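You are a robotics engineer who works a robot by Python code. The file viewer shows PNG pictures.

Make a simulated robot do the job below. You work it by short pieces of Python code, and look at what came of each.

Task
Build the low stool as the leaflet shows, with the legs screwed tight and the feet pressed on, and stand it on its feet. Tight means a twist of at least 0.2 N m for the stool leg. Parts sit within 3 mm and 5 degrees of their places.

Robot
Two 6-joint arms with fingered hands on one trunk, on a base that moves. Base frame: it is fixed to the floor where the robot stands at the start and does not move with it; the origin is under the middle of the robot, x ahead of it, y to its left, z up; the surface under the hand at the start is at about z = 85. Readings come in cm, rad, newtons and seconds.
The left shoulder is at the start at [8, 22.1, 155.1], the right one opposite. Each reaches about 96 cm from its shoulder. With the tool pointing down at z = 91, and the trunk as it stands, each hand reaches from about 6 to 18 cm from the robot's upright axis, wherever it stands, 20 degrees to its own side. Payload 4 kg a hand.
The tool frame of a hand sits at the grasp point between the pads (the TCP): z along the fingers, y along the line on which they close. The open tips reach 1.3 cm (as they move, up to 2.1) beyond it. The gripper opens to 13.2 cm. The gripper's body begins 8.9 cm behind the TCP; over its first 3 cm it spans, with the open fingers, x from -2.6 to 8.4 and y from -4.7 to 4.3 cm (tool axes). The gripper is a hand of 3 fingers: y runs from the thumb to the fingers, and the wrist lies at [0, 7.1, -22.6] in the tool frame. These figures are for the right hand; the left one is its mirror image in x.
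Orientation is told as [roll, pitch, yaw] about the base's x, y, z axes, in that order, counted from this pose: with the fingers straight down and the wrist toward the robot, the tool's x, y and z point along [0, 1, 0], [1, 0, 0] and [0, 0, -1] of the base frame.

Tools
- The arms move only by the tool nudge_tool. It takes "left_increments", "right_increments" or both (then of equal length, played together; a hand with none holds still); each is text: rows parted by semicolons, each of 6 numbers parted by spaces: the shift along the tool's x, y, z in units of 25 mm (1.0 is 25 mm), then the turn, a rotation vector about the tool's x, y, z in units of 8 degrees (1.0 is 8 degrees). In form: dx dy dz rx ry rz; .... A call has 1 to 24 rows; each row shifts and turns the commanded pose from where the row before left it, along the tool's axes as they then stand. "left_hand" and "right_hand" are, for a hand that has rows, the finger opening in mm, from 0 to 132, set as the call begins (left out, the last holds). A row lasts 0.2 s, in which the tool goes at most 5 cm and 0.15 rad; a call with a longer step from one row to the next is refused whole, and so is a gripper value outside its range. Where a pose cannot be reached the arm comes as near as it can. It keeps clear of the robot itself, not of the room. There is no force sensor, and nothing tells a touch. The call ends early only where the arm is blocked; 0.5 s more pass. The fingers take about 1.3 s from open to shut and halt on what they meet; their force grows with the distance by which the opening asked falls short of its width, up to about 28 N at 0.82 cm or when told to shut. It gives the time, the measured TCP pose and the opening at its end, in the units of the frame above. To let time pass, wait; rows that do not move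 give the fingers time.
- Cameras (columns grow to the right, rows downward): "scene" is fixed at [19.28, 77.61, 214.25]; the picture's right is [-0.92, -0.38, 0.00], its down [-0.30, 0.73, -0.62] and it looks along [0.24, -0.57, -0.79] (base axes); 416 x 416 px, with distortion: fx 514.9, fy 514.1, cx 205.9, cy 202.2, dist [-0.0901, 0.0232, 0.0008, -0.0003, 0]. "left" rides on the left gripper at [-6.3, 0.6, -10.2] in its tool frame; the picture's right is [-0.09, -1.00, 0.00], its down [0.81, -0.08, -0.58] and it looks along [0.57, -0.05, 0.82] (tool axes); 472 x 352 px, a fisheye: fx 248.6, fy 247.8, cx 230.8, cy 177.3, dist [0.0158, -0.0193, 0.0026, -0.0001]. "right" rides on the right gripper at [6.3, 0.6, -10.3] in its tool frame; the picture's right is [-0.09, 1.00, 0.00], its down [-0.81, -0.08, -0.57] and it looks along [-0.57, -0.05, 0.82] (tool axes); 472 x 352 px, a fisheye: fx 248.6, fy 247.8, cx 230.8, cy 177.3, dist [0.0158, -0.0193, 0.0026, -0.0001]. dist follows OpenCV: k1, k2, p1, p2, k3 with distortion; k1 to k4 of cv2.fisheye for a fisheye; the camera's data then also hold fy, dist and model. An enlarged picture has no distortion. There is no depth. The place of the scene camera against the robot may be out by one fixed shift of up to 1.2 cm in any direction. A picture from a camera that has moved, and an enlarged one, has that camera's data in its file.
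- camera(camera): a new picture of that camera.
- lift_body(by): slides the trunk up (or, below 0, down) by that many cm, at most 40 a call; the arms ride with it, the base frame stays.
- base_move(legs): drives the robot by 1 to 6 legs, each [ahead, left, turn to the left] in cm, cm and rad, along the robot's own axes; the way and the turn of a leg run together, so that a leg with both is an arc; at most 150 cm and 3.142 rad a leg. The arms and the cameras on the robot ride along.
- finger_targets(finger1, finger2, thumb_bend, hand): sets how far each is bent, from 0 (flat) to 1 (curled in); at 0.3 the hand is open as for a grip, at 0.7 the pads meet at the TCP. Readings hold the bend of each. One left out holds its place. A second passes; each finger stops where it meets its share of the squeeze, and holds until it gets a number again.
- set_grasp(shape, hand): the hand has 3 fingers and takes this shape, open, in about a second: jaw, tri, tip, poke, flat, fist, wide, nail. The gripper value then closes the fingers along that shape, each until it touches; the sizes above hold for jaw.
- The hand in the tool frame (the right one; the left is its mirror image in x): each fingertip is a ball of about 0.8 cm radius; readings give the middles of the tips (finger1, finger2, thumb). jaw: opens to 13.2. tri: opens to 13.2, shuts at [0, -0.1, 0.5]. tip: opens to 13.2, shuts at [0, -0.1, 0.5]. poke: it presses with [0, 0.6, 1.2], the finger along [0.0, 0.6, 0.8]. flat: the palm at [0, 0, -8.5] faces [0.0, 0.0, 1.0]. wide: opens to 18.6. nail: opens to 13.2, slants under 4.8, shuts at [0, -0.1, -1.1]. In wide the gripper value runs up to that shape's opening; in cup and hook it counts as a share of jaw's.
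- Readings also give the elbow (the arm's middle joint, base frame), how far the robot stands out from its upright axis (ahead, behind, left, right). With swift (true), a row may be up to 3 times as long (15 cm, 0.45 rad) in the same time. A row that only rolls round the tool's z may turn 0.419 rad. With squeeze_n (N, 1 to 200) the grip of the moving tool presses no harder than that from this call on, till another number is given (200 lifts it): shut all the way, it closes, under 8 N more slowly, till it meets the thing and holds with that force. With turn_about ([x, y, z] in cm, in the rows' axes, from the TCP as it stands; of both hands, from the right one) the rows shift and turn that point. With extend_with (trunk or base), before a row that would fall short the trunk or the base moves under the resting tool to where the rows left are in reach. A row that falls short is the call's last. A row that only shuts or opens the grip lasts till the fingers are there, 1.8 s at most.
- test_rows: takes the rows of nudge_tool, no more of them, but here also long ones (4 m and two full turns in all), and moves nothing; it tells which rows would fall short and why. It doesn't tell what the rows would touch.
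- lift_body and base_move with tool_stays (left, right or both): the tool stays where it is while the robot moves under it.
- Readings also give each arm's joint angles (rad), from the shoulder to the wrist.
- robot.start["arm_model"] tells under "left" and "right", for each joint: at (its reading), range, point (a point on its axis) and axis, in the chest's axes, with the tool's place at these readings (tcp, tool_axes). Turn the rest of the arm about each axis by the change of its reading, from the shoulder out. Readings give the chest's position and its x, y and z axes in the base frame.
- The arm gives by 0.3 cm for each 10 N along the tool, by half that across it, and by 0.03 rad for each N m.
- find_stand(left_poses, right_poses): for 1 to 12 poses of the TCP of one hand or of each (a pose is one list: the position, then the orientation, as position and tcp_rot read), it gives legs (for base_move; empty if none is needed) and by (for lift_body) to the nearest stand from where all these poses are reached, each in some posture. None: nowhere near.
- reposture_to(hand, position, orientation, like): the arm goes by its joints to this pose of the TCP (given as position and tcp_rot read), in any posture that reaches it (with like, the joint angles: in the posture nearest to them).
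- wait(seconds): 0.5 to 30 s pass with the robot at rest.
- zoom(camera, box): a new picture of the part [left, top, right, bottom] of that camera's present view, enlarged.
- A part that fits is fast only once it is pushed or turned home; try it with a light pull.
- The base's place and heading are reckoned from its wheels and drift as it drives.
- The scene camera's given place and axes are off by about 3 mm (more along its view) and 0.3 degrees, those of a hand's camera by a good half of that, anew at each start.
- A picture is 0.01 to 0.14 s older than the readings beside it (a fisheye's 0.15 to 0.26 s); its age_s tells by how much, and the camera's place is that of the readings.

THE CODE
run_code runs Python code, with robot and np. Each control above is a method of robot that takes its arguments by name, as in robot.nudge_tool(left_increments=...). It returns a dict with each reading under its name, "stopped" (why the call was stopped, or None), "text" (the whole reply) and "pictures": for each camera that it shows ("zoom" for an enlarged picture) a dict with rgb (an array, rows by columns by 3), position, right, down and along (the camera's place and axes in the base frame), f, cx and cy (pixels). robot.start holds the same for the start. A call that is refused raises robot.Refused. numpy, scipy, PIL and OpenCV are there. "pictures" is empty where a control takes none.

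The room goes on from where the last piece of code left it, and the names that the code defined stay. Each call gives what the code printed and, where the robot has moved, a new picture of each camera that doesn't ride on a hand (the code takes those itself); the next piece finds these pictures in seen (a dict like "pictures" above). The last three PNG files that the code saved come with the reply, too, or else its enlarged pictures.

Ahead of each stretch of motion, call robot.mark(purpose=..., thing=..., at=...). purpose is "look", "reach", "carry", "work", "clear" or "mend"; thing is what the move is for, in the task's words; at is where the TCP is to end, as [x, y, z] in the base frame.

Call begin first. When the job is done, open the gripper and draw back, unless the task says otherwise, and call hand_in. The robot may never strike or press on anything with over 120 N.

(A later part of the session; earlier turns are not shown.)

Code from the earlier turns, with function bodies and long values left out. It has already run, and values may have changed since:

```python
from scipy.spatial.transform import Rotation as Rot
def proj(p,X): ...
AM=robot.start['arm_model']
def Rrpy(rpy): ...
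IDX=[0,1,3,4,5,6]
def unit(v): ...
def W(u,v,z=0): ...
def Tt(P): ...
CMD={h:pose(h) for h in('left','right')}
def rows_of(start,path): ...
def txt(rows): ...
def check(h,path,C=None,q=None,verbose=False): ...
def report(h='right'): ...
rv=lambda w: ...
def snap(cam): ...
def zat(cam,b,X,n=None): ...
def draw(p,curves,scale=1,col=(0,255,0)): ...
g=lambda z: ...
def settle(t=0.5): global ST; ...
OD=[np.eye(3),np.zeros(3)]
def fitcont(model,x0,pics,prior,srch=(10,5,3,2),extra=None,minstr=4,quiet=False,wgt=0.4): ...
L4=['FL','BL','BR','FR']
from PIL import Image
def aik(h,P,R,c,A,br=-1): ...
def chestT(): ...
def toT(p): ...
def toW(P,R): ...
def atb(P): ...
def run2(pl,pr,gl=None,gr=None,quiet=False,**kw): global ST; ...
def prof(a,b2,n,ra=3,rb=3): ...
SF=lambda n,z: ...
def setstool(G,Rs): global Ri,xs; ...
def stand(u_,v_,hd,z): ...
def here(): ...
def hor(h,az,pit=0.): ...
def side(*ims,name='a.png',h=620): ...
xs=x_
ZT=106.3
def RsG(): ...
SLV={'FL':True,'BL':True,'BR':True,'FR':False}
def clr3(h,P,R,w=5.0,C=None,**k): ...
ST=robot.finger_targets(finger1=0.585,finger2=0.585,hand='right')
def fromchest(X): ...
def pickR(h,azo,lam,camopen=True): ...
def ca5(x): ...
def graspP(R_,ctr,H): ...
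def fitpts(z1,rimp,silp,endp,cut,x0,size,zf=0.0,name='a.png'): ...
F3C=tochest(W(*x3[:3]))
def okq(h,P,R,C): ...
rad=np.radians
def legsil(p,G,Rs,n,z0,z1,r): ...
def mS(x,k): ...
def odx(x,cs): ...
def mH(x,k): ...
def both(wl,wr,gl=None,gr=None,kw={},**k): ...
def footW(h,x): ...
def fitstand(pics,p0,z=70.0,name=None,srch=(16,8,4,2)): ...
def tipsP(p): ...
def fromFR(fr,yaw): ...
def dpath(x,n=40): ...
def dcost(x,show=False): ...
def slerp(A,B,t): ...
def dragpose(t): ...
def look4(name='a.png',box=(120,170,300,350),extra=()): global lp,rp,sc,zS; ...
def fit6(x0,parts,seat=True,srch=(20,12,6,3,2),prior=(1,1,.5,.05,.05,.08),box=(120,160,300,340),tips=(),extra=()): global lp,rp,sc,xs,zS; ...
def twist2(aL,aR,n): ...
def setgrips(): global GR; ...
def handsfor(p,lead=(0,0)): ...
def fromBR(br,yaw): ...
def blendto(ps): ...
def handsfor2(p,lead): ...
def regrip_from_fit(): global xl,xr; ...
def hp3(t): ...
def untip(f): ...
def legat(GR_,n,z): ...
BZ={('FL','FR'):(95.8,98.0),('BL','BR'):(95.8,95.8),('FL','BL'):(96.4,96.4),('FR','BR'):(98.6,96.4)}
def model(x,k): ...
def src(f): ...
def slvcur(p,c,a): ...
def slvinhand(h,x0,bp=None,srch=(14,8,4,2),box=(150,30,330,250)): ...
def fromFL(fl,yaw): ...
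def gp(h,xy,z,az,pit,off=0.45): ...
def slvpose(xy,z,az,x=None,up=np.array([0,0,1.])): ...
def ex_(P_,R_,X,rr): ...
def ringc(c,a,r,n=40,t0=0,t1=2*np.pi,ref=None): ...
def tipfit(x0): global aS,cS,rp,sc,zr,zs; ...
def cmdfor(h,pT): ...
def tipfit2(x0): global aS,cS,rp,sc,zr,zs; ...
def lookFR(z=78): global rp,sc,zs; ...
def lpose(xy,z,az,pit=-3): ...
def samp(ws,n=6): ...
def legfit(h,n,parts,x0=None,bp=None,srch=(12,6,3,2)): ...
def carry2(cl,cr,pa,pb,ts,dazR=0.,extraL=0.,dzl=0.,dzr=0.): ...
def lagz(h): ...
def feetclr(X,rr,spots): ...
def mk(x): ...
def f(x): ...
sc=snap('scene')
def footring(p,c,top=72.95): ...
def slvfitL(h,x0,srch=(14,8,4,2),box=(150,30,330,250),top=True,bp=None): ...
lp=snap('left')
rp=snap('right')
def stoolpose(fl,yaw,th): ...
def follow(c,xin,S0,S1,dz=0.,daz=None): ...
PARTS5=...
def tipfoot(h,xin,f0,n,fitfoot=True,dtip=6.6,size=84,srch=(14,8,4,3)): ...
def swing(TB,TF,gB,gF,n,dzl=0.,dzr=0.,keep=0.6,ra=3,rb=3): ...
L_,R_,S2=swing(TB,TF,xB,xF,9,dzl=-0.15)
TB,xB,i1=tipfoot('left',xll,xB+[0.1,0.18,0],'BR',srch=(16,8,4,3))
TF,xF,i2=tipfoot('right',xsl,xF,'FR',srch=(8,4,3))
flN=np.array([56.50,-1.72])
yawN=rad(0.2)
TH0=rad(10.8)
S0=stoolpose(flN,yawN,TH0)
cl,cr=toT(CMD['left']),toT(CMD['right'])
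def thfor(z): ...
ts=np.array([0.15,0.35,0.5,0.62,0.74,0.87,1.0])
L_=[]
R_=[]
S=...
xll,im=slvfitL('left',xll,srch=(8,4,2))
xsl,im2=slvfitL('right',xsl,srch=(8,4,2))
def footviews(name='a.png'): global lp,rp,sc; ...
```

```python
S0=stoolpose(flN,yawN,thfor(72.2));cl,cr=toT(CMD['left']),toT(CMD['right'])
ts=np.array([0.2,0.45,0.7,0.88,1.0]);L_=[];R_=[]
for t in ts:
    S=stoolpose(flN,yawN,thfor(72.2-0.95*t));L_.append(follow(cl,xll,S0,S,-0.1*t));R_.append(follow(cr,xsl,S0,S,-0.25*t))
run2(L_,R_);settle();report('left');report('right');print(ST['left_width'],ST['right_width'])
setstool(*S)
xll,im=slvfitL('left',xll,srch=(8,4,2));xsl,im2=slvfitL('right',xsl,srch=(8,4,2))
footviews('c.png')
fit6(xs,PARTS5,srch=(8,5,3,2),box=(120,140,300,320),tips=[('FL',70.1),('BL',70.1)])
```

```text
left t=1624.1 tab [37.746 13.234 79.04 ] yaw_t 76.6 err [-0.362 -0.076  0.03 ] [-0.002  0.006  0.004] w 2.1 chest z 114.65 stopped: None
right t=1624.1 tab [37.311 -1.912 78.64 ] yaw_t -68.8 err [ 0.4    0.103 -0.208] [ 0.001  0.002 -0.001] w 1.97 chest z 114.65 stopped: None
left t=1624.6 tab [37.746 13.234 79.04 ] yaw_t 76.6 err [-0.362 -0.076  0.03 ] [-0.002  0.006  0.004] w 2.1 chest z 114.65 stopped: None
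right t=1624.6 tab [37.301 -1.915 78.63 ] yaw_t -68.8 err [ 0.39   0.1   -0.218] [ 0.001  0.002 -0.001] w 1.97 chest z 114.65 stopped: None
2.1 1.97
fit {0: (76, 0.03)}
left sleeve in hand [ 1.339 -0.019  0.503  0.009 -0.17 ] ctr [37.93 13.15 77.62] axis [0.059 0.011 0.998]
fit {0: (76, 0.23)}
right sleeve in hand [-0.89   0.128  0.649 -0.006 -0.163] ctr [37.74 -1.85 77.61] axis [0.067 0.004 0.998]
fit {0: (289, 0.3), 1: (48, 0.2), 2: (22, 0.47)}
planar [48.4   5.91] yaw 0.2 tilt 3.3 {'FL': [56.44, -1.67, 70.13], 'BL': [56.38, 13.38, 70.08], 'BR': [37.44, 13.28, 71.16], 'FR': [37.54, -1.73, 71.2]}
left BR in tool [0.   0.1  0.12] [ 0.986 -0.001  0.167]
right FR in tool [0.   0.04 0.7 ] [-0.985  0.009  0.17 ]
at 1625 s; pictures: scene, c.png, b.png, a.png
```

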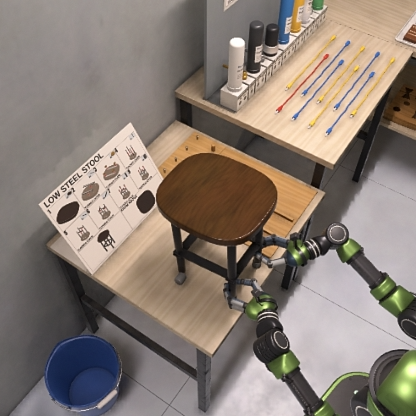

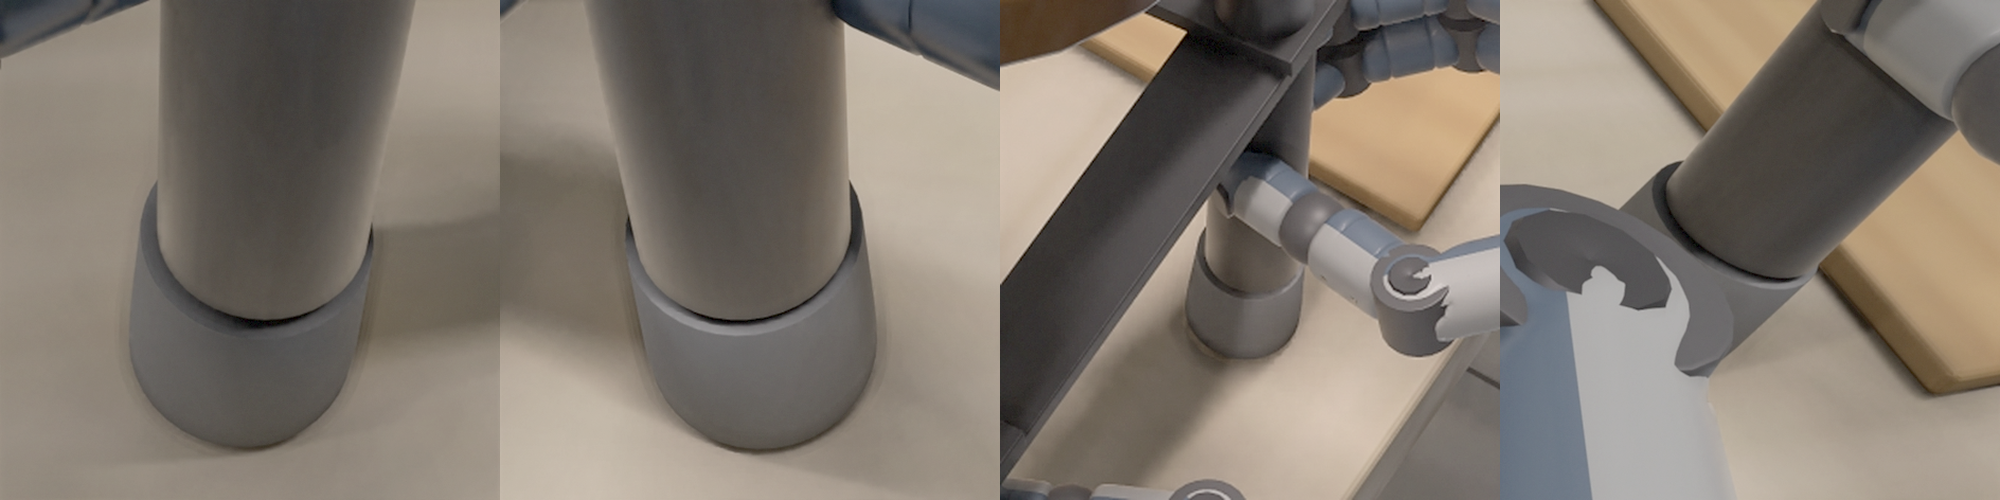

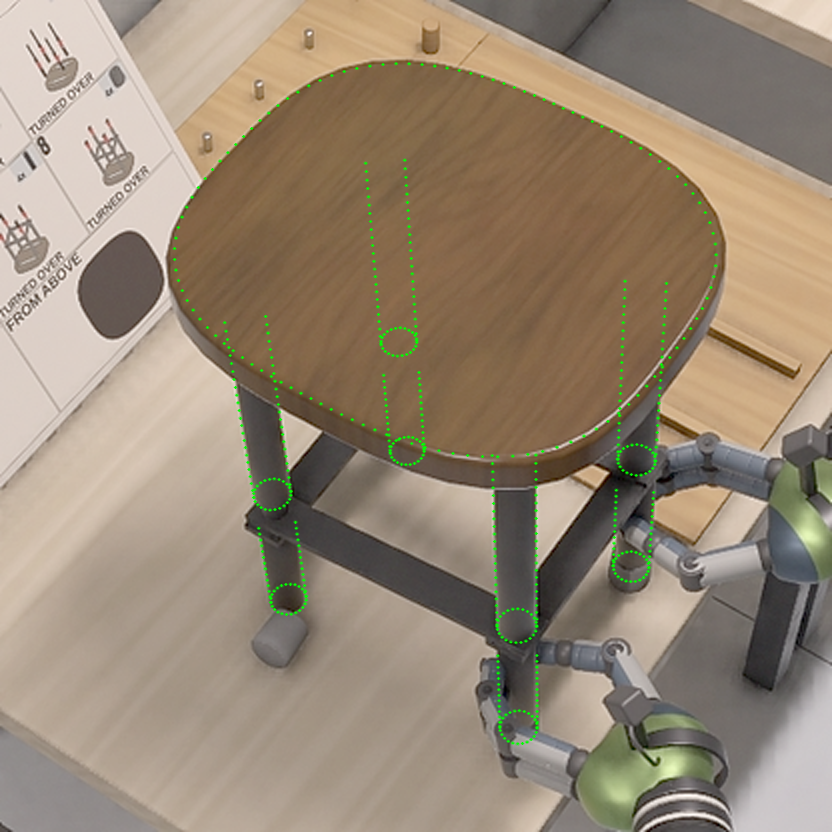

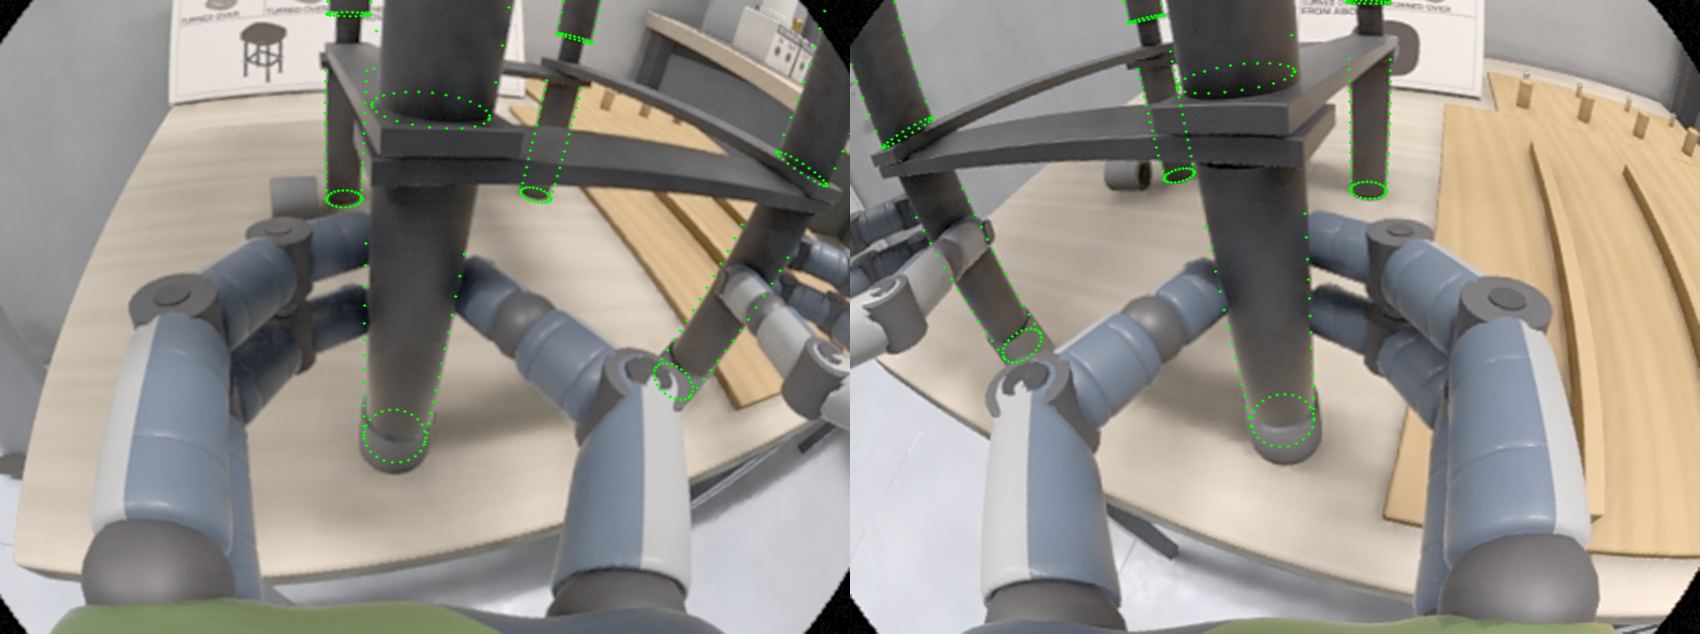

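```python
robot.mark(purpose='clear',thing='sleeve',at=atb(CMD['right'][0]-CMD['right'][1][:,2]*4))
cl,cr=toT(CMD['left']),toT(CMD['right'])
ds=(0,0,0.25,0.9,1.9,2.9,3.6)
run2([toW(cl[0]-cl[1][:,2]*d,cl[1]) for d in ds],[toW(cr[0]-cr[1][:,2]*d,cr[1]) for d in ds],gl=50,gr=50);settle()
lp=snap('left');rp=snap('right');sc=snap('scene')
c0=W(54.8,17.7,71.47)
pics=[zat('left',lp,c0,50),zat('right',rp,c0,50),zat('scene',sc,c0,30)]
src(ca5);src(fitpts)
side(*[g(p) for p in pics],name='c.png',h=560)
side(g(lp),g(rp),name='a.png',h=600)
```

```text
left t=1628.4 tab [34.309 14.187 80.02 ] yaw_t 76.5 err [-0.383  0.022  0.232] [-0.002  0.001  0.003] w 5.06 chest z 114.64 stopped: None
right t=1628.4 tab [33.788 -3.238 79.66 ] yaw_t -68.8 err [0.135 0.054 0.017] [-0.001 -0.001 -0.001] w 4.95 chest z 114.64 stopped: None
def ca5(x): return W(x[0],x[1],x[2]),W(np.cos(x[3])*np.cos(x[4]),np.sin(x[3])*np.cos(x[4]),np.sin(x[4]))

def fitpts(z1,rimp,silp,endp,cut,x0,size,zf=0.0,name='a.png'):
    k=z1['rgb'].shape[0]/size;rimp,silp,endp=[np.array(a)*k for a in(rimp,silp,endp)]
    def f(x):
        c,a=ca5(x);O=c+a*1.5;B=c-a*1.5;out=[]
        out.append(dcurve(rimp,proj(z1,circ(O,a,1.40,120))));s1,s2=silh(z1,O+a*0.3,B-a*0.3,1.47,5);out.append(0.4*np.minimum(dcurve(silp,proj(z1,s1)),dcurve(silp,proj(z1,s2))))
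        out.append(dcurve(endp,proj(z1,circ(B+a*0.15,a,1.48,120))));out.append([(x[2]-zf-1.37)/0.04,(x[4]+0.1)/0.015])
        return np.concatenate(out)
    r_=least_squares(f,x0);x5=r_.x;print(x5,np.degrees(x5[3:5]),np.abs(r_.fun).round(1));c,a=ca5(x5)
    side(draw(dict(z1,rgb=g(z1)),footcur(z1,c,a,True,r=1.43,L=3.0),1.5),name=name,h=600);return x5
at 1629 s; pictures: scene, c.png, a.png
```

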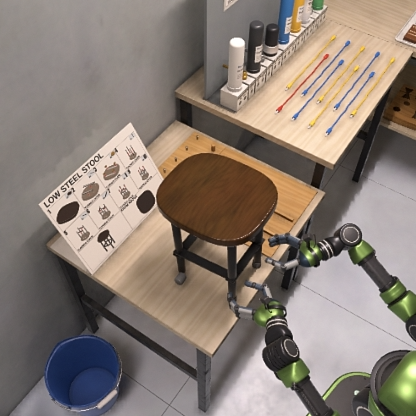

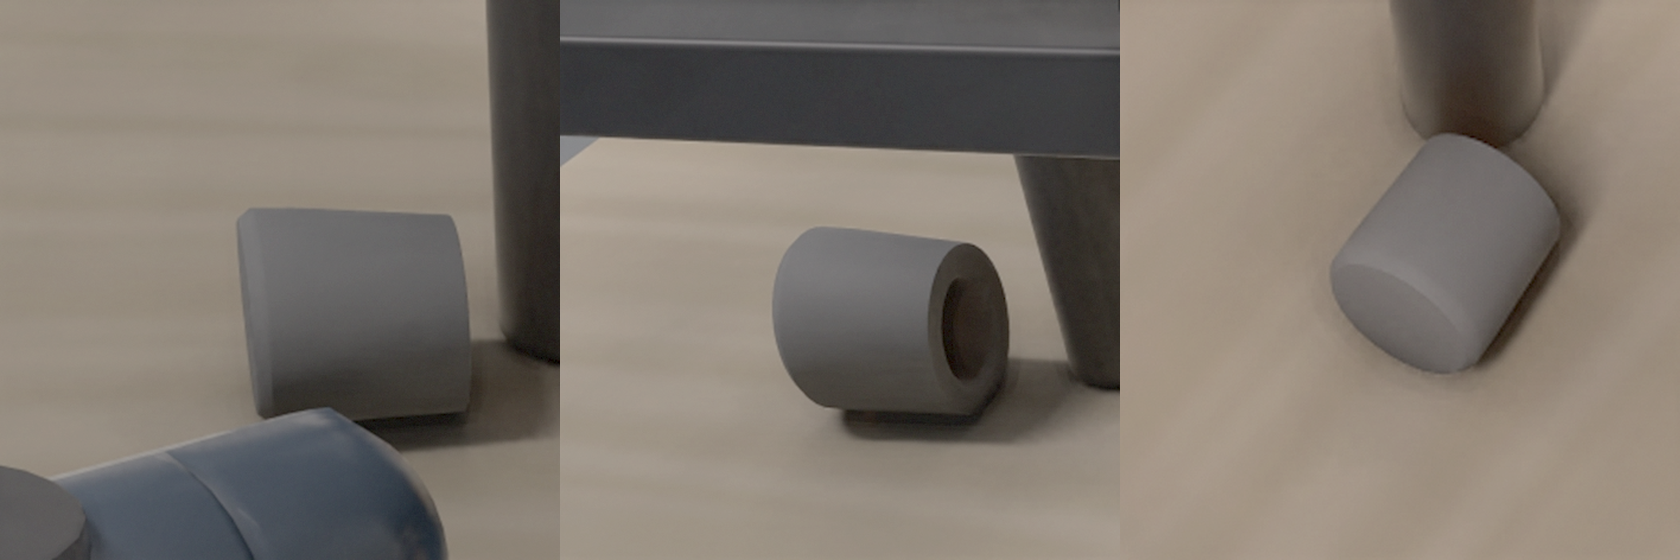

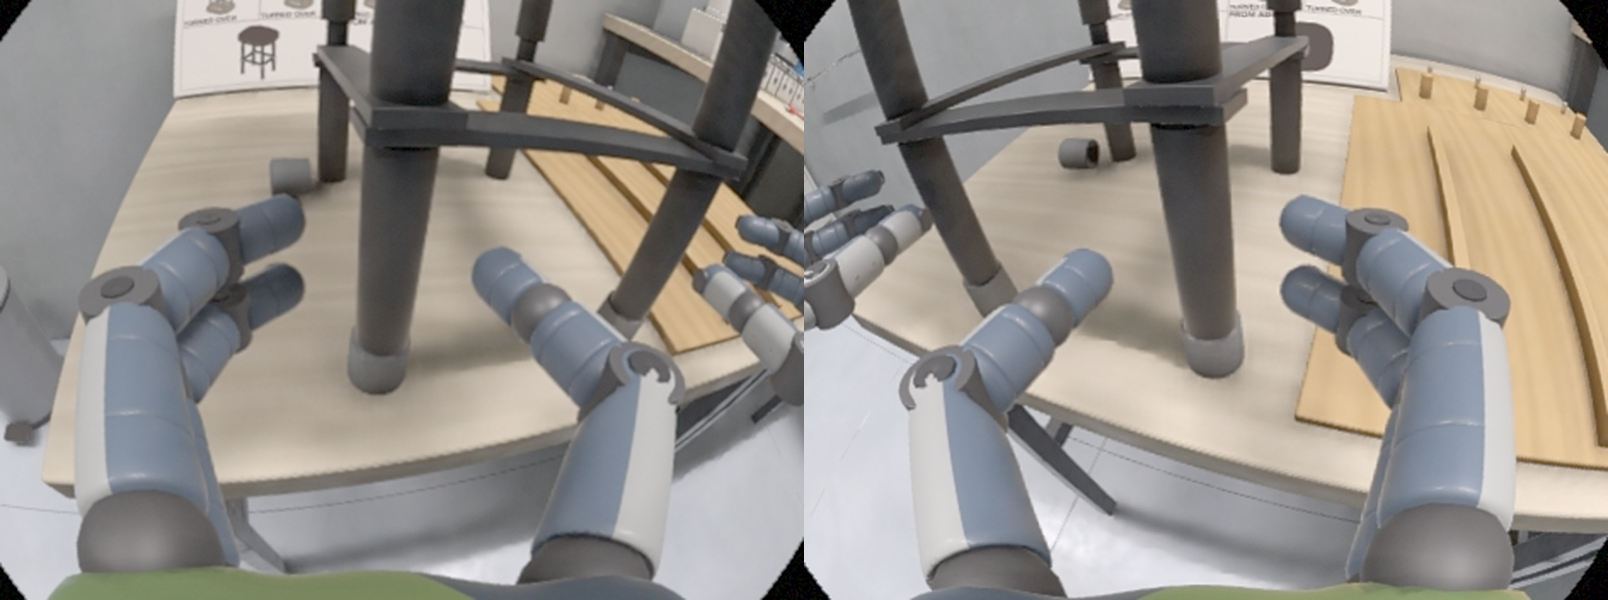

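```python
from scipy.spatial import ConvexHull
def footoutline(p,c,a,n=60):
    rings=[(1.475,1.40),(-1.28,1.53),(-1.475,1.36)];pts=np.vstack([ringc(c+a*s,a,r,48)[:-1] for s,r in rings]);uv=proj(p,pts);h=ConvexHull(uv);v=h.vertices
    X=pts[np.r_[v,v[0]]];U_=uv[np.r_[v,v[0]]];s=np.r_[0,np.cumsum(np.linalg.norm(np.diff(U_,axis=0),axis=1))]
    ang=np.arctan2(*(U_[:-1]-U_[:-1].mean(0)).T[::-1]);ctr=U_[:-1].mean(0)
    # resample by polar angle so that indices stay stable
    sf=np.linspace(0,s[-1],600);Xf=np.array([np.interp(sf,s,X[:,k]) for k in range(3)]).T;Uf=proj(p,Xf);af=np.arctan2(*(Uf-proj(p,c)).T[::-1]);o=np.argsort(af);t=np.linspace(-np.pi,np.pi,n,endpoint=False)
    return np.array([np.interp(t,af[o],Xf[o,k],period=2*np.pi) for k in range(3)]).T
def fitlying(pics,x0,zf=70.,srch=(30,16,8,4,3),rim=(),frame=None,prior=(.6,.6,.08,.25)):
    ca=lambda x:(W(x[0],x[1],zf+1.47+x[2]),W(np.cos(x[3]),np.sin(x[3]),-0.045))
    def model(x,k):
        c,a=ca(x);a=unit(a);return [footoutline(pics[k],c,a)]+([ringc(c+a*1.475,a,0.87,30),ringc(c+a*1.475,a,1.4,30)] if k in rim else [])
    x=fitcont(model,np.array(x0,float),pics,np.array(prior),srch=srch,minstr=1.5);print('foot',x[:3].round(2),'az %.1f'%np.degrees(x[3]))
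    return x,[draw(dict(p,rgb=g(p)),model(x,k),560/p['rgb'].shape[0]) for k,p in enumerate(pics)]
x0f,ims=fitlying(pics,[54.8,17.4,0,rad(-100)],srch=(40,24,12,6,3),rim=(1,))
side(*ims,name='a.png',h=560)
SLV['FR']=True
BZ.update({('FL','FR'):(95.8,93.8),('BL','BR'):(95.8,93.8),('FL','BL'):(96.4,96.4),('FR','BR'):(94.5,94.5)})
PARTS6={'scene':[('FR',80,92.5,1.24),('BR',80,92.5,1.24),('BL',85,92.5,1.24),('BL',98,103,1.25)],'right':[('FL',98,105,1.25),('BR',90,93,1.24),('FR',96,103,1.25),('FR',91.5,93,1.24)],'left':[('FL',99,105,1.25),('FR',90,93,1.24),('BR',96,103,1.25),('BR',91.5,93,1.24),('BL',99,105,1.25)]}
imA=np.array(Image.open('a.png'));fit6(xs,PARTS6,srch=(8,5,3,2),box=(120,140,300,320),tips=[('FL',70.1),('BL',70.1)]);Image.fromarray(imA).save('c.png')
```

```text
fit {0: (57, 0.38), 1: (110, 0.49), 2: (60, 0.21)}
foot [54.53 16.84 -0.19] az -86.6
fit {0: (272, 0.32), 1: (100, 0.24), 2: (111, 0.26)}
planar [48.35  5.87] yaw 0.4 tilt 3.2 {'FL': [56.46, -1.65, 70.12], 'BL': [56.35, 13.4, 70.09], 'BR': [37.4, 13.24, 71.14], 'FR': [37.55, -1.77, 71.17]}
left BR in tool [ 0.   -0.07  3.75] [ 0.986 -0.     0.165]
right FR in tool [0.   0.15 4.54] [-0.986  0.005  0.169]
at 1629 s; pictures: b.png, a.png, c.png
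```

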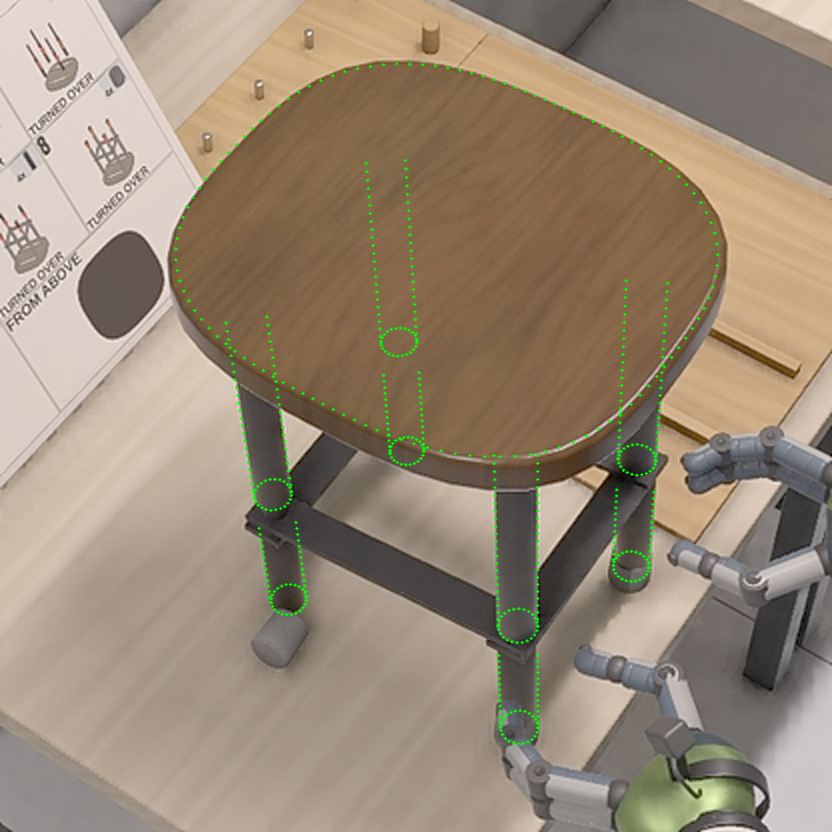

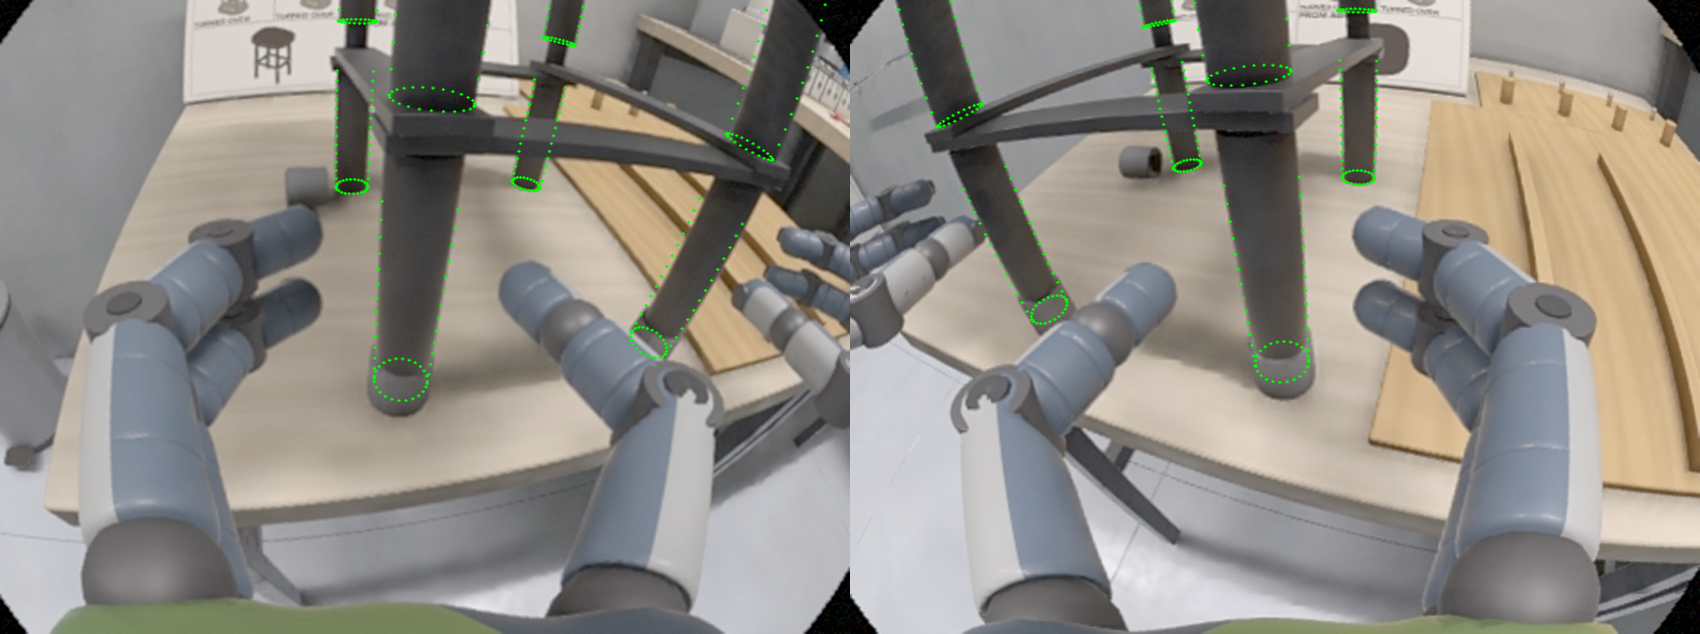

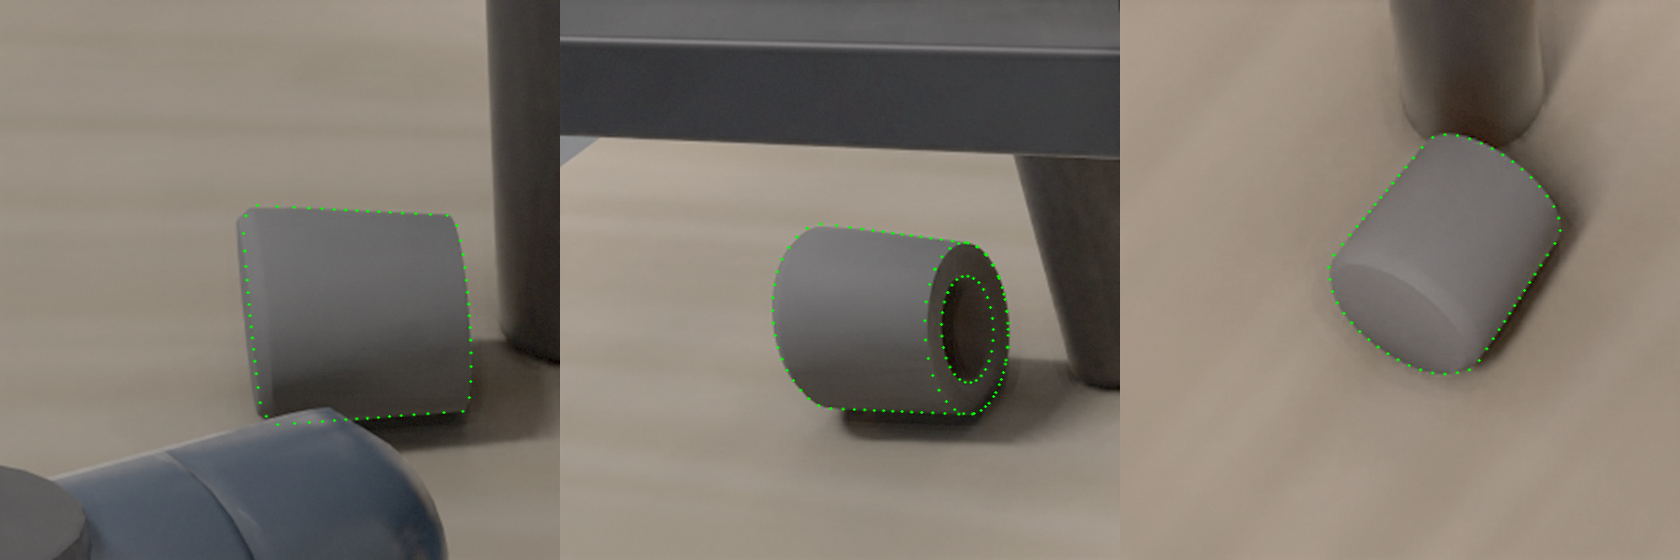

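```python
C_=chestT();hd0=here()[2]
F3w=Tt(fromchest(F3C));az3=hd0+rad(137);print(F3w,np.degrees(az3))
def mq(h,P,R,C): 
    q,El,Wc,Sh,ex=aik(h,np.array(P,float),R,*C);return np.round(q,2),round(float(okq(h,P,R,C)),2)
for h in('left','right'):
    print(h,np.array(AM[h]['range'])[IDX].round(2).tolist())
    for cam in(True,False):
        for lam in (0,10,18,28):
            R=pickR(h,az3,rad(lam),cam);P=graspP(R,F3w,27.6);print(' F3',cam,lam,mq(h,P,R,C_))
F0c=np.array([x0f[0],x0f[1],71.47])
for cz in (114.6,130,145):
  for (cu,cv) in ((-23,15),(-8,6)):
    Cc=stand(cu,cv,0 if cv==6 else -0.17,cz);print('stand',cu,cv,cz)
    print('  A',[(a,l_,mq('left',graspP(pickR('left',rad(a),rad(l_)),F0c,72.1),pickR('left',rad(a),rad(l_)),Cc)[1]) for a in(-86,-70) for l_ in(-40,-55)])
    print('  B',[(l_,mq('left',graspP(pickR('left',rad(-86),rad(l_),False),F0c,72.0),pickR('left',rad(-86),rad(l_),False),Cc)[1]) for l_ in(-15,-30)])
    S_=np.array([50,25,71.47])
    print('  regrasp',[(a,mq('left',graspP(pickR('left',rad(a),rad(18)),S_,72.0),pickR('left',rad(a),rad(18)),Cc)[1]) for a in(-45,-20,0,20,45,70,90,135,180)])
    print('  laydown B',[(a,mq('left',graspP(pickR('left',rad(a),rad(-20),False),S_,72.0),pickR('left',rad(a),rad(-20),False),Cc)[1]) for a in(-45,-20,0,20,45,70,90,135,180)])
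```

```text
[-11.931  14.396  26.873] 127.12106366084946
left [[-1.87, 1.87], [-1.15, 2.16], [0.03, 2.57], [-2.86, 2.86], [-2.01, 2.01], [-3.0, 3.0]]
 F3 True 0 (array([-1.62,  0.03,  0.74, -0.44, -1.36, -0.48]), 0.25)
 F3 True 10 (array([-1.75, -0.03,  0.79, -0.49, -1.35, -0.25]), 0.12)
 F3 True 18 (array([-1.86, -0.04,  0.77, -0.54, -1.34, -0.05]), 0.0)
 F3 True 28 (array([-2.02, -0.01,  0.65, -0.58, -1.34,  0.23]), -0.16)
 F3 False 0 (array([-1.09, -0.2 ,  0.97,  1.  , -0.8 ,  1.17]), 0.56)
 F3 False 10 (array([-1.18, -0.27,  1.02,  1.16, -0.61,  0.99]), 0.65)
 F3 False 18 (array([-1.29, -0.31,  1.  ,  1.44, -0.45,  0.72]), 0.58)
 F3 False 28 (array([-1.51, -0.31,  0.92,  2.31, -0.29, -0.08]), 0.35)
right [[-1.87, 1.87], [-1.15, 2.16], [0.03, 2.57], [-2.86, 2.86], [-2.01, 2.01], [-3.0, 3.0]]
 F3 True 0 (array([-1.28,  0.15,  0.57,  0.3 , -1.38,  0.31]), 0.41)
 F3 True 10 (array([-1.4 ,  0.33,  0.25,  0.25, -1.27,  0.48]), 0.21)
 F3 True 18 (array([-1.48,  0.37,  0.21,  0.21, -1.32,  0.64]), -1.31)
 F3 True 28 (array([-1.56,  0.38,  0.21,  0.17, -1.42,  0.82]), -3.76)
 F3 False 0 (array([-1.64, -0.19,  0.97, -1.12, -0.55, -1.4 ]), 0.23)
 F3 False 10 (array([-1.77, -0.1 ,  0.87, -1.06, -0.76, -1.45]), 0.1)
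 F3 False 18 (array([-1.85, -0.  ,  0.72, -1.05, -0.89, -1.46]), 0.02)
 F3 False 28 (array([-1.92,  0.28,  0.21, -1.13, -0.95, -1.31]), -0.33)
stand -23 15 114.6
  A [(-86, -40, -4.66), (-86, -55, -5.88), (-70, -40, -0.25), (-70, -55, -0.58)]
  B [(-15, 0.25), (-30, 0.21)]
  regrasp [(-45, -3.58), (-20, -2.02), (0, 0.08), (20, 0.39), (45, 0.48), (70, 0.05), (90, 0.05), (135, 0.64), (180, 0.22)]
  laydown B [(-45, 0.66), (-20, 0.44), (0, 0.23), (20, 0.03), (45, -0.15), (70, -0.1), (90, -2.53), (135, -4.26), (180, -0.72)]
stand -8 6 114.6
  A [(-86, -40, -0.37), (-86, -55, -0.32), (-70, -40, -0.24), (-70, -55, -0.17)]
  B [(-15, 0.16), (-30, 0.16)]
  regrasp [(-45, -0.46), (-20, -0.26), (0, -0.09), (20, 0.08), (45, 0.3), (70, 0.09), (90, -0.05), (135, 0.55), (180, 0.13)]
  laydown B [(-45, 0.57), (-20, 0.37), (0, 0.16), (20, -0.07), (45, -0.33), (70, -0.54), (90, -0.62), (135, -0.46), (180, -0.1)]
stand -23 15 130
  A [(-86, -40, -10.86), (-86, -55, -12.81), (-70, -40, -6.94), (-70, -55, -8.07)]
  B [(-15, 0.25), (-30, -0.05)]
  regrasp [(-45, -9.07), (-20, -7.78), (0, -5.84), (20, -3.27), (45, 0.35), (70, 0.3), (90, -0.07), (135, 1.02), (180, 0.54)]
  laydown B [(-45, 1.05), (-20, 0.77), (0, 0.55), (20, 0.4), (45, -2.28), (70, -5.89), (90, -8.14), (135, -9.76), (180, -6.63)]
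stand -8 6 130
  A [(-86, -40, -1.2), (-86, -55, -3.85), (-70, -40, 0.1), (-70, -55, 0.17)]
  B [(-15, 0.12), (-30, -0.03)]
  regrasp [(-45, -0.0), (-20, 0.12), (0, 0.24), (20, 0.39), (45, 0.62), (70, 0.32), (90, -0.08), (135, 0.74), (180, 0.44)]
  laydown B [(-45, 0.72), (-20, 0.72), (0, 0.47), (20, 0.22), (45, -0.02), (70, -0.15), (90, -0.16), (135, 0.03), (180, 0.24)]
stand -23 15 145
  A [(-86, -40, -19.09), (-86, -55, -21.52), (-70, -40, -15.58), (-70, -55, -17.34)]
  B [(-15, -6.91), (-30, -7.37)]
  regrasp [(-45, -16.8), (-20, -15.65), (0, -13.88), (20, -11.56), (45, -8.25), (70, -5.06), (90, -3.02), (135, -1.58), (180, -4.96)]
  laydown B [(-45, -1.31), (-20, -2.58), (0, -4.6), (20, -7.2), (45, -10.72), (70, -13.92), (90, -15.9), (135, -17.45), (180, -14.64)]
stand -8 6 145
  A [(-86, -40, -10.41), (-86, -55, -13.47), (-70, -40, -7.25), (-70, -55, -9.72)]
  B [(-15, 0.0), (-30, 0.47)]
  regrasp [(-45, -7.29), (-20, -6.52), (0, -5.12), (20, -3.15), (45, -0.22), (70, 0.71), (90, 0.23), (135, 0.88), (180, 0.8)]
  laydown B [(-45, 0.86), (-20, 0.9), (0, 0.82), (20, 0.62), (45, -0.98), (70, -4.0), (90, -5.96), (135, -7.88), (180, -5.85)]
at 1629 s; pictures: none, as the robot has not moved
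```

```python
Rs,G=RsG();tN={n:(G+Rs@SF(n,ZT)) for n in L4};DU=8.5
FLp=tN['FL'][:2]+[DU,0];BLp=tN['BL'][:2]+[DU,0]
def plc(h,spot,az,e): R=hor(h,rad(az),rad(-e));return np.r_[spot[:2],71.9]-R[:,2]*0.6,R
def pk(h,c,azo,lam,cam=True,H=72.0): R=pickR(h,rad(azo),rad(lam),cam);return graspP(R,np.r_[c[:2],0],H),R
res=[]
for cu in (-20,-16,-12,-8,-4):
  for cv in (2,6,10,14):
    for hd in (-0.2,0,0.2):
      for cz in (110,116,122,128,134):
        Cc=stand(cu,cv,hd,cz);o=lambda h,p:float(okq(h,*p,Cc))
        m1=max((o('left',pk('left',F0c,-86.6,l_,False)),l_) for l_ in(-18,-26))
        if m1[0]<0.1: continue
        mR=max((o('right',plc('right',FLp,a,24)),a) for a in(58,66));mL=max((o('left',plc('left',BLp,a,18)),a) for a in(-58,-66))
        if min(mR[0],mL[0])<0.1: continue
        ms=min(o('left',gp('left',tN['BL'],75.7,-45,-10)),o('left',gp('left',BLp,81,-45,-5)),o('right',gp('right',tN['FL'],75.7,45,-10)),o('right',gp('right',FLp,81,45,-5)))
        m2=max((min(o('left',pk('left',S_,a,m1[1],False)),o('left',pk('left',S_,a,18))),a,S_) for a in(-10,0,10,20) for S_ in((46,25),(54,25)))
        res.append((round(min(m1[0],mR[0],mL[0],ms,m2[0]),2),cu,cv,hd,cz,np.round(m1,2).tolist(),np.round(mR,2).tolist(),np.round(mL,2).tolist(),round(ms,2),round(m2[0],2),m2[1:]))
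res.sort(key=lambda r:-r[0])
for r in res[:14]:print(r)
print()
for r in [r for r in res if r[4]<=116][:5]:print(r)
```

```text
(0.14, -4, 14, 0, 122, [0.32, -18.0], [0.14, 58.0], [0.36, -58.0], 0.19, 0.14, (0, (54, 25)))
(0.13, -4, 6, 0, 122, [0.14, -18.0], [0.22, 58.0], [0.24, -58.0], 0.36, 0.13, (10, (54, 25)))
(0.11, -4, 10, 0, 122, [0.23, -18.0], [0.17, 58.0], [0.3, -58.0], 0.27, 0.11, (10, (54, 25)))
(0.09, -8, 6, 0, 116, [0.15, -18.0], [0.2, 58.0], [0.22, -58.0], 0.36, 0.09, (10, (54, 25)))
(0.09, -8, 14, 0, 116, [0.3, -18.0], [0.11, 58.0], [0.33, -58.0], 0.2, 0.09, (0, (54, 25)))
(0.08, -12, 10, 0, 110, [0.23, -26.0], [0.15, 58.0], [0.26, -58.0], 0.28, 0.08, (10, (54, 25)))
(0.07, -12, 14, 0, 110, [0.3, -26.0], [0.13, 58.0], [0.32, -58.0], 0.21, 0.07, (0, (54, 25)))
(0.06, -12, 6, 0, 110, [0.17, -26.0], [0.19, 58.0], [0.21, -58.0], 0.35, 0.06, (10, (54, 25)))
(0.05, -12, 2, 0, 110, [0.1, -26.0], [0.24, 58.0], [0.17, -58.0], 0.29, 0.05, (20, (54, 25)))
(0.05, -8, 2, 0.2, 110, [0.12, -26.0], [0.12, 58.0], [0.21, -58.0], 0.31, 0.05, (10, (54, 25)))
(0.05, -8, 10, 0, 116, [0.22, -18.0], [0.15, 58.0], [0.27, -58.0], 0.28, 0.05, (10, (54, 25)))
(0.02, -4, 6, 0, 116, [0.16, -18.0], [0.14, 58.0], [0.17, -58.0], 0.34, 0.02, (10, (54, 25)))
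(-0.02, -8, 6, 0, 110, [0.19, -26.0], [0.13, 58.0], [0.15, -58.0], 0.34, -0.02, (10, (54, 25)))
(-0.02, -4, 10, -0.2, 116, [0.22, -18.0], [0.17, 58.0], [0.17, -58.0], 0.3, -0.02, (10, (54, 25)))

(0.09, -8, 6, 0, 116, [0.15, -18.0], [0.2, 58.0], [0.22, -58.0], 0.36, 0.09, (10, (54, 25)))
(0.09, -8, 14, 0, 116, [0.3, -18.0], [0.11, 58.0], [0.33, -58.0], 0.2, 0.09, (0, (54, 25)))
(0.08, -12, 10, 0, 110, [0.23, -26.0], [0.15, 58.0], [0.26, -58.0], 0.28, 0.08, (10, (54, 25)))
(0.07, -12, 14, 0, 110, [0.3, -26.0], [0.13, 58.0], [0.32, -58.0], 0.21, 0.07, (0, (54, 25)))
(0.06, -12, 6, 0, 110, [0.17, -26.0], [0.19, 58.0], [0.21, -58.0], 0.35, 0.06, (10, (54, 25)))
at 1629 s; pictures: none, as the robot has not moved
```

```python
def fs(h,pT):
    P,R=toW(*pT);P=OD[0].T@(P-OD[1]);R=OD[0].T@R
    M=R@Rrpy([0,0,0]).T;e=Rot.from_matrix(M).as_euler('xyz');assert np.allclose(Rrpy(e),R,atol=1e-6)
    return [float(v) for v in np.r_[P,e]]
for h in ('right','left'):
  for lam in (14,22):
    R=pickR(h,az3,rad(lam));P=graspP(R,F3w,31.0)
    for cz in (114.6,108,102):
        Cc=(np.r_[C_[0][:2],cz],C_[1]);q,El,Wc,Sh,ex=aik(h,P,R,*Cc);print(h,lam,cz,q.round(2),round(float(okq(h,P,R,Cc)),2),((El-np.r_[C_[0][:2],0])@C_[1]).round(0),((Wc-np.r_[C_[0][:2],0])@C_[1]).round(0))
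    via=[(np.array([20,3 if h=='right' else 22,70.]),toT(CMD[h])[1]),(np.array([5,8 if h=='right' else 20,50.]),R)]
    t=robot.test_rows(**{h+'_increments':txt(rows_of(CMD[h],[toW(*p) for p in via+[(P,R)]]))})['text'];print(t.split('clock')[0][:700])
```

```text
right 14 114.6 [-1.44  0.13  0.73  0.22 -1.57  0.62] 0.34 [  9. -13.  78.] [12. 10. 53.]
right 14 108 [-1.44 -0.03  1.17  0.23 -1.84  0.69] 0.16 [  8. -19.  70.] [12. 10. 53.]
right 14 102 [-1.44 -0.11  1.45  0.25 -2.03  0.74] -0.03 [  7. -22.  64.] [12. 10. 53.]
right hand would fall short: row 2, 3 (row 2: joint 5 at its end (1 is at the shoulder); short by 9.3 cm and 0.838 rad; another posture of the arm reaches the last pose; with extend_with the robot looks for a place from which the rows are in reach)
right fingertips at the last pose, as now bent (base frame): [[-3.3, 17.7, 30.2], [-2.4, 15.5, 30.8], [-9.1, 14.2, 30.6]]
right 22 114.6 [-1.51  0.27  0.48  0.19 -1.51  0.74] 0.29 [ 8. -8. 80.] [ 9. 12. 52.]
right 22 108 [-1.51  0.04  1.06  0.2  -1.86  0.81] 0.15 [  8. -17.  71.] [ 9. 12. 52.]
right 22 102 [-1.51 -0.05  1.35  0.21 -2.06  0.86] -0.06 [  8. -20.  64.] [ 9. 12. 52.]
right hand would fall short: row 2, 3 (row 2: joint 5 at its end (1 is at the shoulder); short by 8.3 cm and 0.785 rad; another posture of the arm reaches the last pose; with extend_with the robot looks for a place from which the rows are in reach)
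right fingertips at the last pose, as now bent (base frame): [[-3.2, 17.6, 30.1], [-2.4, 15.5, 31.0], [-9.1, 14.2, 30.6]]
left 14 114.6 [-1.8  -0.14  1.05 -0.5  -1.48 -0.23] 0.06 [ 8. 24. 77.] [ 2. -0. 53.]
left 14 108 [-1.81 -0.27  1.4  -0.5  -1.68 -0.34] 0.06 [ 9. 28. 71.] [ 2. -0. 53.]
left 14 102 [-1.81 -0.34  1.65 -0.52 -1.83 -0.43] 0.06 [ 9. 31. 65.] [ 2. -0. 53.]
left hand would fall short: row 2, 3 (row 2: joint 4 at its end (1 is at the shoulder); short by 21.4 cm and 2.269 rad; another posture of the arm reaches the last pose; with extend_with the robot looks for a place from which the rows are in reach)
left fingertips at the last pose, as now bent (base frame): [[-10.0, 15.2, 30.5], [-9.1, 13.0, 31.0], [-3.3, 16.6, 30.8]]
left 22 114.6 [-1.93 -0.15  1.02 -0.54 -1.48 -0.03] -0.06 [ 8. 24. 77.] [-0.  2. 52.]
left 22 108 [-1.93 -0.29  1.38 -0.54 -1.68 -0.14] -0.06 [10. 29. 71.] [-0.  2. 52.]
left 22 102 [-1.93 -0.37  1.64 -0.56 -1.83 -0.24] -0.06 [11. 31. 66.] [-0.  2. 52.]
left hand would fall short: row 2, 3 (row 2: joint 4 at its end (1 is at the shoulder); short by 21.0 cm and 2.251 rad; the last pose is in reach with the trunk moved by 5.0 cm; with extend_with the robot looks for a place from which the rows are in reach)
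left fingertips at the last pose, as now bent (base frame): [[-10.0, 15.1, 30.3], [-9.2, 13.1, 31.2], [-3.3, 16.6, 30.9]]
at 1629 s; pictures: scene
```

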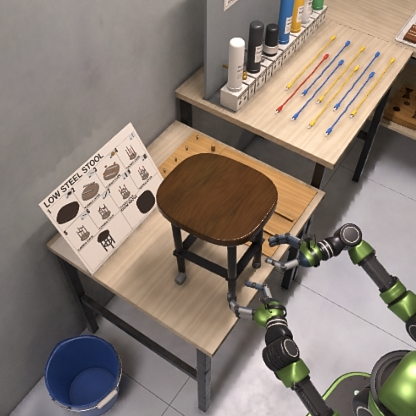

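```python
CZ=110.8;Cc=(np.r_[C_[0][:2],CZ],C_[1])
for lam in (18,22,26):
    p=pk('right',F3w,np.degrees(az3),lam,True,27.95);print(lam,mq('right',*p,Cc))
for l_ in(-14,-18,-22,-26,-32):
    p=pk('left',F0c,-86.6,l_,False);print('B',l_,mq('left',*p,Cc),clr3('left',*p,w=4.6,C=Cc))
res=[]
for S_ in [(u_,v_) for u_ in (42,46,50,54,58,62,66) for v_ in (22,24,26,27.5)]:
    for a in range(-20,41,5):
        for l1 in(-18,-26):
            for l2 in(14,18):
                p1=pk('left',S_,a,l1,False);p2=pk('left',S_,a,l2)
                m=min(okq('left',*p1,Cc),okq('left',*p2,Cc))
                if m>0.1:
                    c=min(clr3('left',*p1,w=4.6,C=Cc)[0],clr3('left',*p2,w=4.6,C=Cc)[0])
                    if c>2: res.append((round(float(m),2),S_,a,l1,l2,c))
res.sort(key=lambda r:-r[0])
for r in res[:12]:print(r)
r=res[0]
print(mq('left',*pk('left',r[1],r[2],r[3],False),Cc),mq('left',*pk('left',r[1],r[2],r[4]),Cc),ST['left_joint angles'])
```

```text
18 (array([-1.48,  0.15,  0.71,  0.2 , -1.6 ,  0.7 ]), 0.32)
22 (array([-1.51,  0.22,  0.59,  0.19, -1.58,  0.76]), 0.29)
26 (array([-1.54,  0.32,  0.39,  0.17, -1.51,  0.81]), 0.27)
B -14 (array([-0.06,  0.71,  1.24, -0.01, -1.22, -2.76]), 0.24) (1.7, 0.4, 0.24)
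B -18 (array([-0.03,  0.69,  1.26,  0.06, -1.2 , -2.76]), 0.24) (1.7, 0.3, 0.24)
B -22 (array([-0.01,  0.67,  1.27,  0.14, -1.18, -2.76]), 0.24) (1.7, 0.2, 0.24)
B -26 (array([ 0.02,  0.66,  1.28,  0.21, -1.15, -2.76]), 0.24) (1.7, 0.2, 0.24)
B -32 (array([ 0.05,  0.64,  1.28,  0.32, -1.11, -2.77]), 0.23) (1.7, 0.1, 0.23)
(0.16, (50, 27.5), -10, -18, 18, 2.5)
(0.16, (50, 27.5), -10, -26, 18, 2.4)
(0.14, (54, 27.5), 10, -18, 14, 2.1)
(array([-0.08,  0.56,  1.49, -0.73, -1.74, -1.62]), 0.26) (array([ 0.14,  1.23,  0.21,  0.67, -1.8 ,  1.58]), 0.16) [-0.173, -0.258, 0.0, 2.159, 0.937, -0.768, 0.841]
at 1629 s; pictures: none, as the robot has not moved
```

```python
res=[]
for cu in (-6,-2,2,5):
  for cv in (4,8,12):
    for hd in (-0.15,0,0.15):
      for cz in (122,126,130,134,138):
        Cc=stand(cu,cv,hd,cz);o=lambda h,p:float(okq(h,*p,Cc))
        m1=max((o('left',pk('left',F0c,-86.6,l_,False)),l_) for l_ in(-18,-28))
        mA=max((o('left',pk('left',F0c,a,l_,True,72.1)),a,l_) for l_ in(-40,-48) for a in (-76,))
        mR=max((o('right',plc('right',FLp,a,23)),a) for a in(58,));mL=max((o('left',plc('left',BLp,a,18)),a) for a in(-58,))
        if min(mR[0],mL[0])<0.1: continue
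        ms=min(o('left',gp('left',tN['BL'],75.7,-45,-10)),o('left',gp('left',BLp,81,-45,-5)),o('right',gp('right',tN['FL'],75.7,45,-10)),o('right',gp('right',FLp,81,45,-5)))
        m2=max((min(o('left',pk('left',S_,a,m1[1],False)),o('left',pk('left',S_,a,18))),a,S_) for a in(-20,-10,0,10,20) for S_ in((50,26),(58,26),(66,24)))
        res.append((round(min(m1[0],mR[0],mL[0],ms,m2[0]),2),cu,cv,hd,cz,np.round(m1,2).tolist(),'A',np.round(mA,2).tolist(),round(mR[0],2),round(mL[0],2),round(ms,2),round(m2[0],2),m2[1:]))
res.sort(key=lambda r:-r[0])
for r in res[:12]:print(r)
print()
res.sort(key=lambda r:-min(r[7][0],r[8],r[9],r[10]))
for r in res[:6]:print(r)
```

```text
(0.24, 5, 12, -0.15, 130, [0.32, -18.0], 'A', [-0.08, -76.0, -48.0], 0.24, 0.31, 0.25, 0.3, (0, (66, 24)))
(0.22, -2, 12, 0, 126, [0.28, -18.0], 'A', [-0.05, -76.0, -48.0], 0.22, 0.37, 0.24, 0.23, (0, (58, 26)))
(0.22, 2, 12, 0, 130, [0.31, -18.0], 'A', [-0.01, -76.0, -48.0], 0.22, 0.39, 0.23, 0.25, (0, (58, 26)))
(0.21, -2, 12, -0.15, 122, [0.27, -18.0], 'A', [-0.17, -76.0, -48.0], 0.21, 0.26, 0.26, 0.28, (0, (66, 24)))
(0.21, 5, 8, 0, 130, [0.21, -18.0], 'A', [-0.1, -76.0, -48.0], 0.21, 0.29, 0.3, 0.36, (0, (66, 24)))
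(0.2, 2, 12, -0.15, 126, [0.3, -18.0], 'A', [-0.13, -76.0, -48.0], 0.2, 0.28, 0.25, 0.26, (0, (66, 24)))
(0.19, 2, 8, 0, 130, [0.19, -18.0], 'A', [-0.07, -76.0, -48.0], 0.26, 0.33, 0.32, 0.29, (10, (58, 26)))
(0.18, -2, 8, 0, 126, [0.18, -18.0], 'A', [-0.11, -76.0, -48.0], 0.25, 0.31, 0.33, 0.25, (10, (58, 26)))
(0.18, 2, 8, -0.15, 126, [0.18, -18.0], 'A', [-0.2, -76.0, -48.0], 0.24, 0.2, 0.34, 0.25, (10, (66, 24)))
(0.18, 2, 8, 0, 126, [0.2, -18.0], 'A', [-0.15, -76.0, -48.0], 0.18, 0.26, 0.3, 0.36, (0, (66, 24)))
(0.18, 5, 8, -0.15, 126, [0.19, -18.0], 'A', [-0.22, -76.0, -48.0], 0.2, 0.18, 0.32, 0.22, (10, (66, 24)))
(0.18, 5, 8, -0.15, 130, [0.18, -18.0], 'A', [-0.15, -76.0, -48.0], 0.28, 0.23, 0.35, 0.3, (10, (66, 24)))

(0.22, 2, 12, 0, 130, [0.31, -18.0], 'A', [-0.01, -76.0, -48.0], 0.22, 0.39, 0.23, 0.25, (0, (58, 26)))
(0.15, 5, 12, 0, 130, [0.34, -18.0], 'A', [-0.03, -76.0, -48.0], 0.15, 0.36, 0.2, 0.4, (0, (66, 24)))
(0.22, -2, 12, 0, 126, [0.28, -18.0], 'A', [-0.05, -76.0, -48.0], 0.22, 0.37, 0.24, 0.23, (0, (58, 26)))
(0.15, 5, 8, 0.15, 130, [0.21, -18.0], 'A', [-0.06, -76.0, -48.0], 0.15, 0.35, 0.23, 0.28, (10, (58, 26)))
(0.19, 2, 8, 0, 130, [0.19, -18.0], 'A', [-0.07, -76.0, -48.0], 0.26, 0.33, 0.32, 0.29, (10, (58, 26)))
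(0.24, 5, 12, -0.15, 130, [0.32, -18.0], 'A', [-0.08, -76.0, -48.0], 0.24, 0.31, 0.25, 0.3, (0, (66, 24)))
at 1629 s; pictures: none, as the robot has not moved
```

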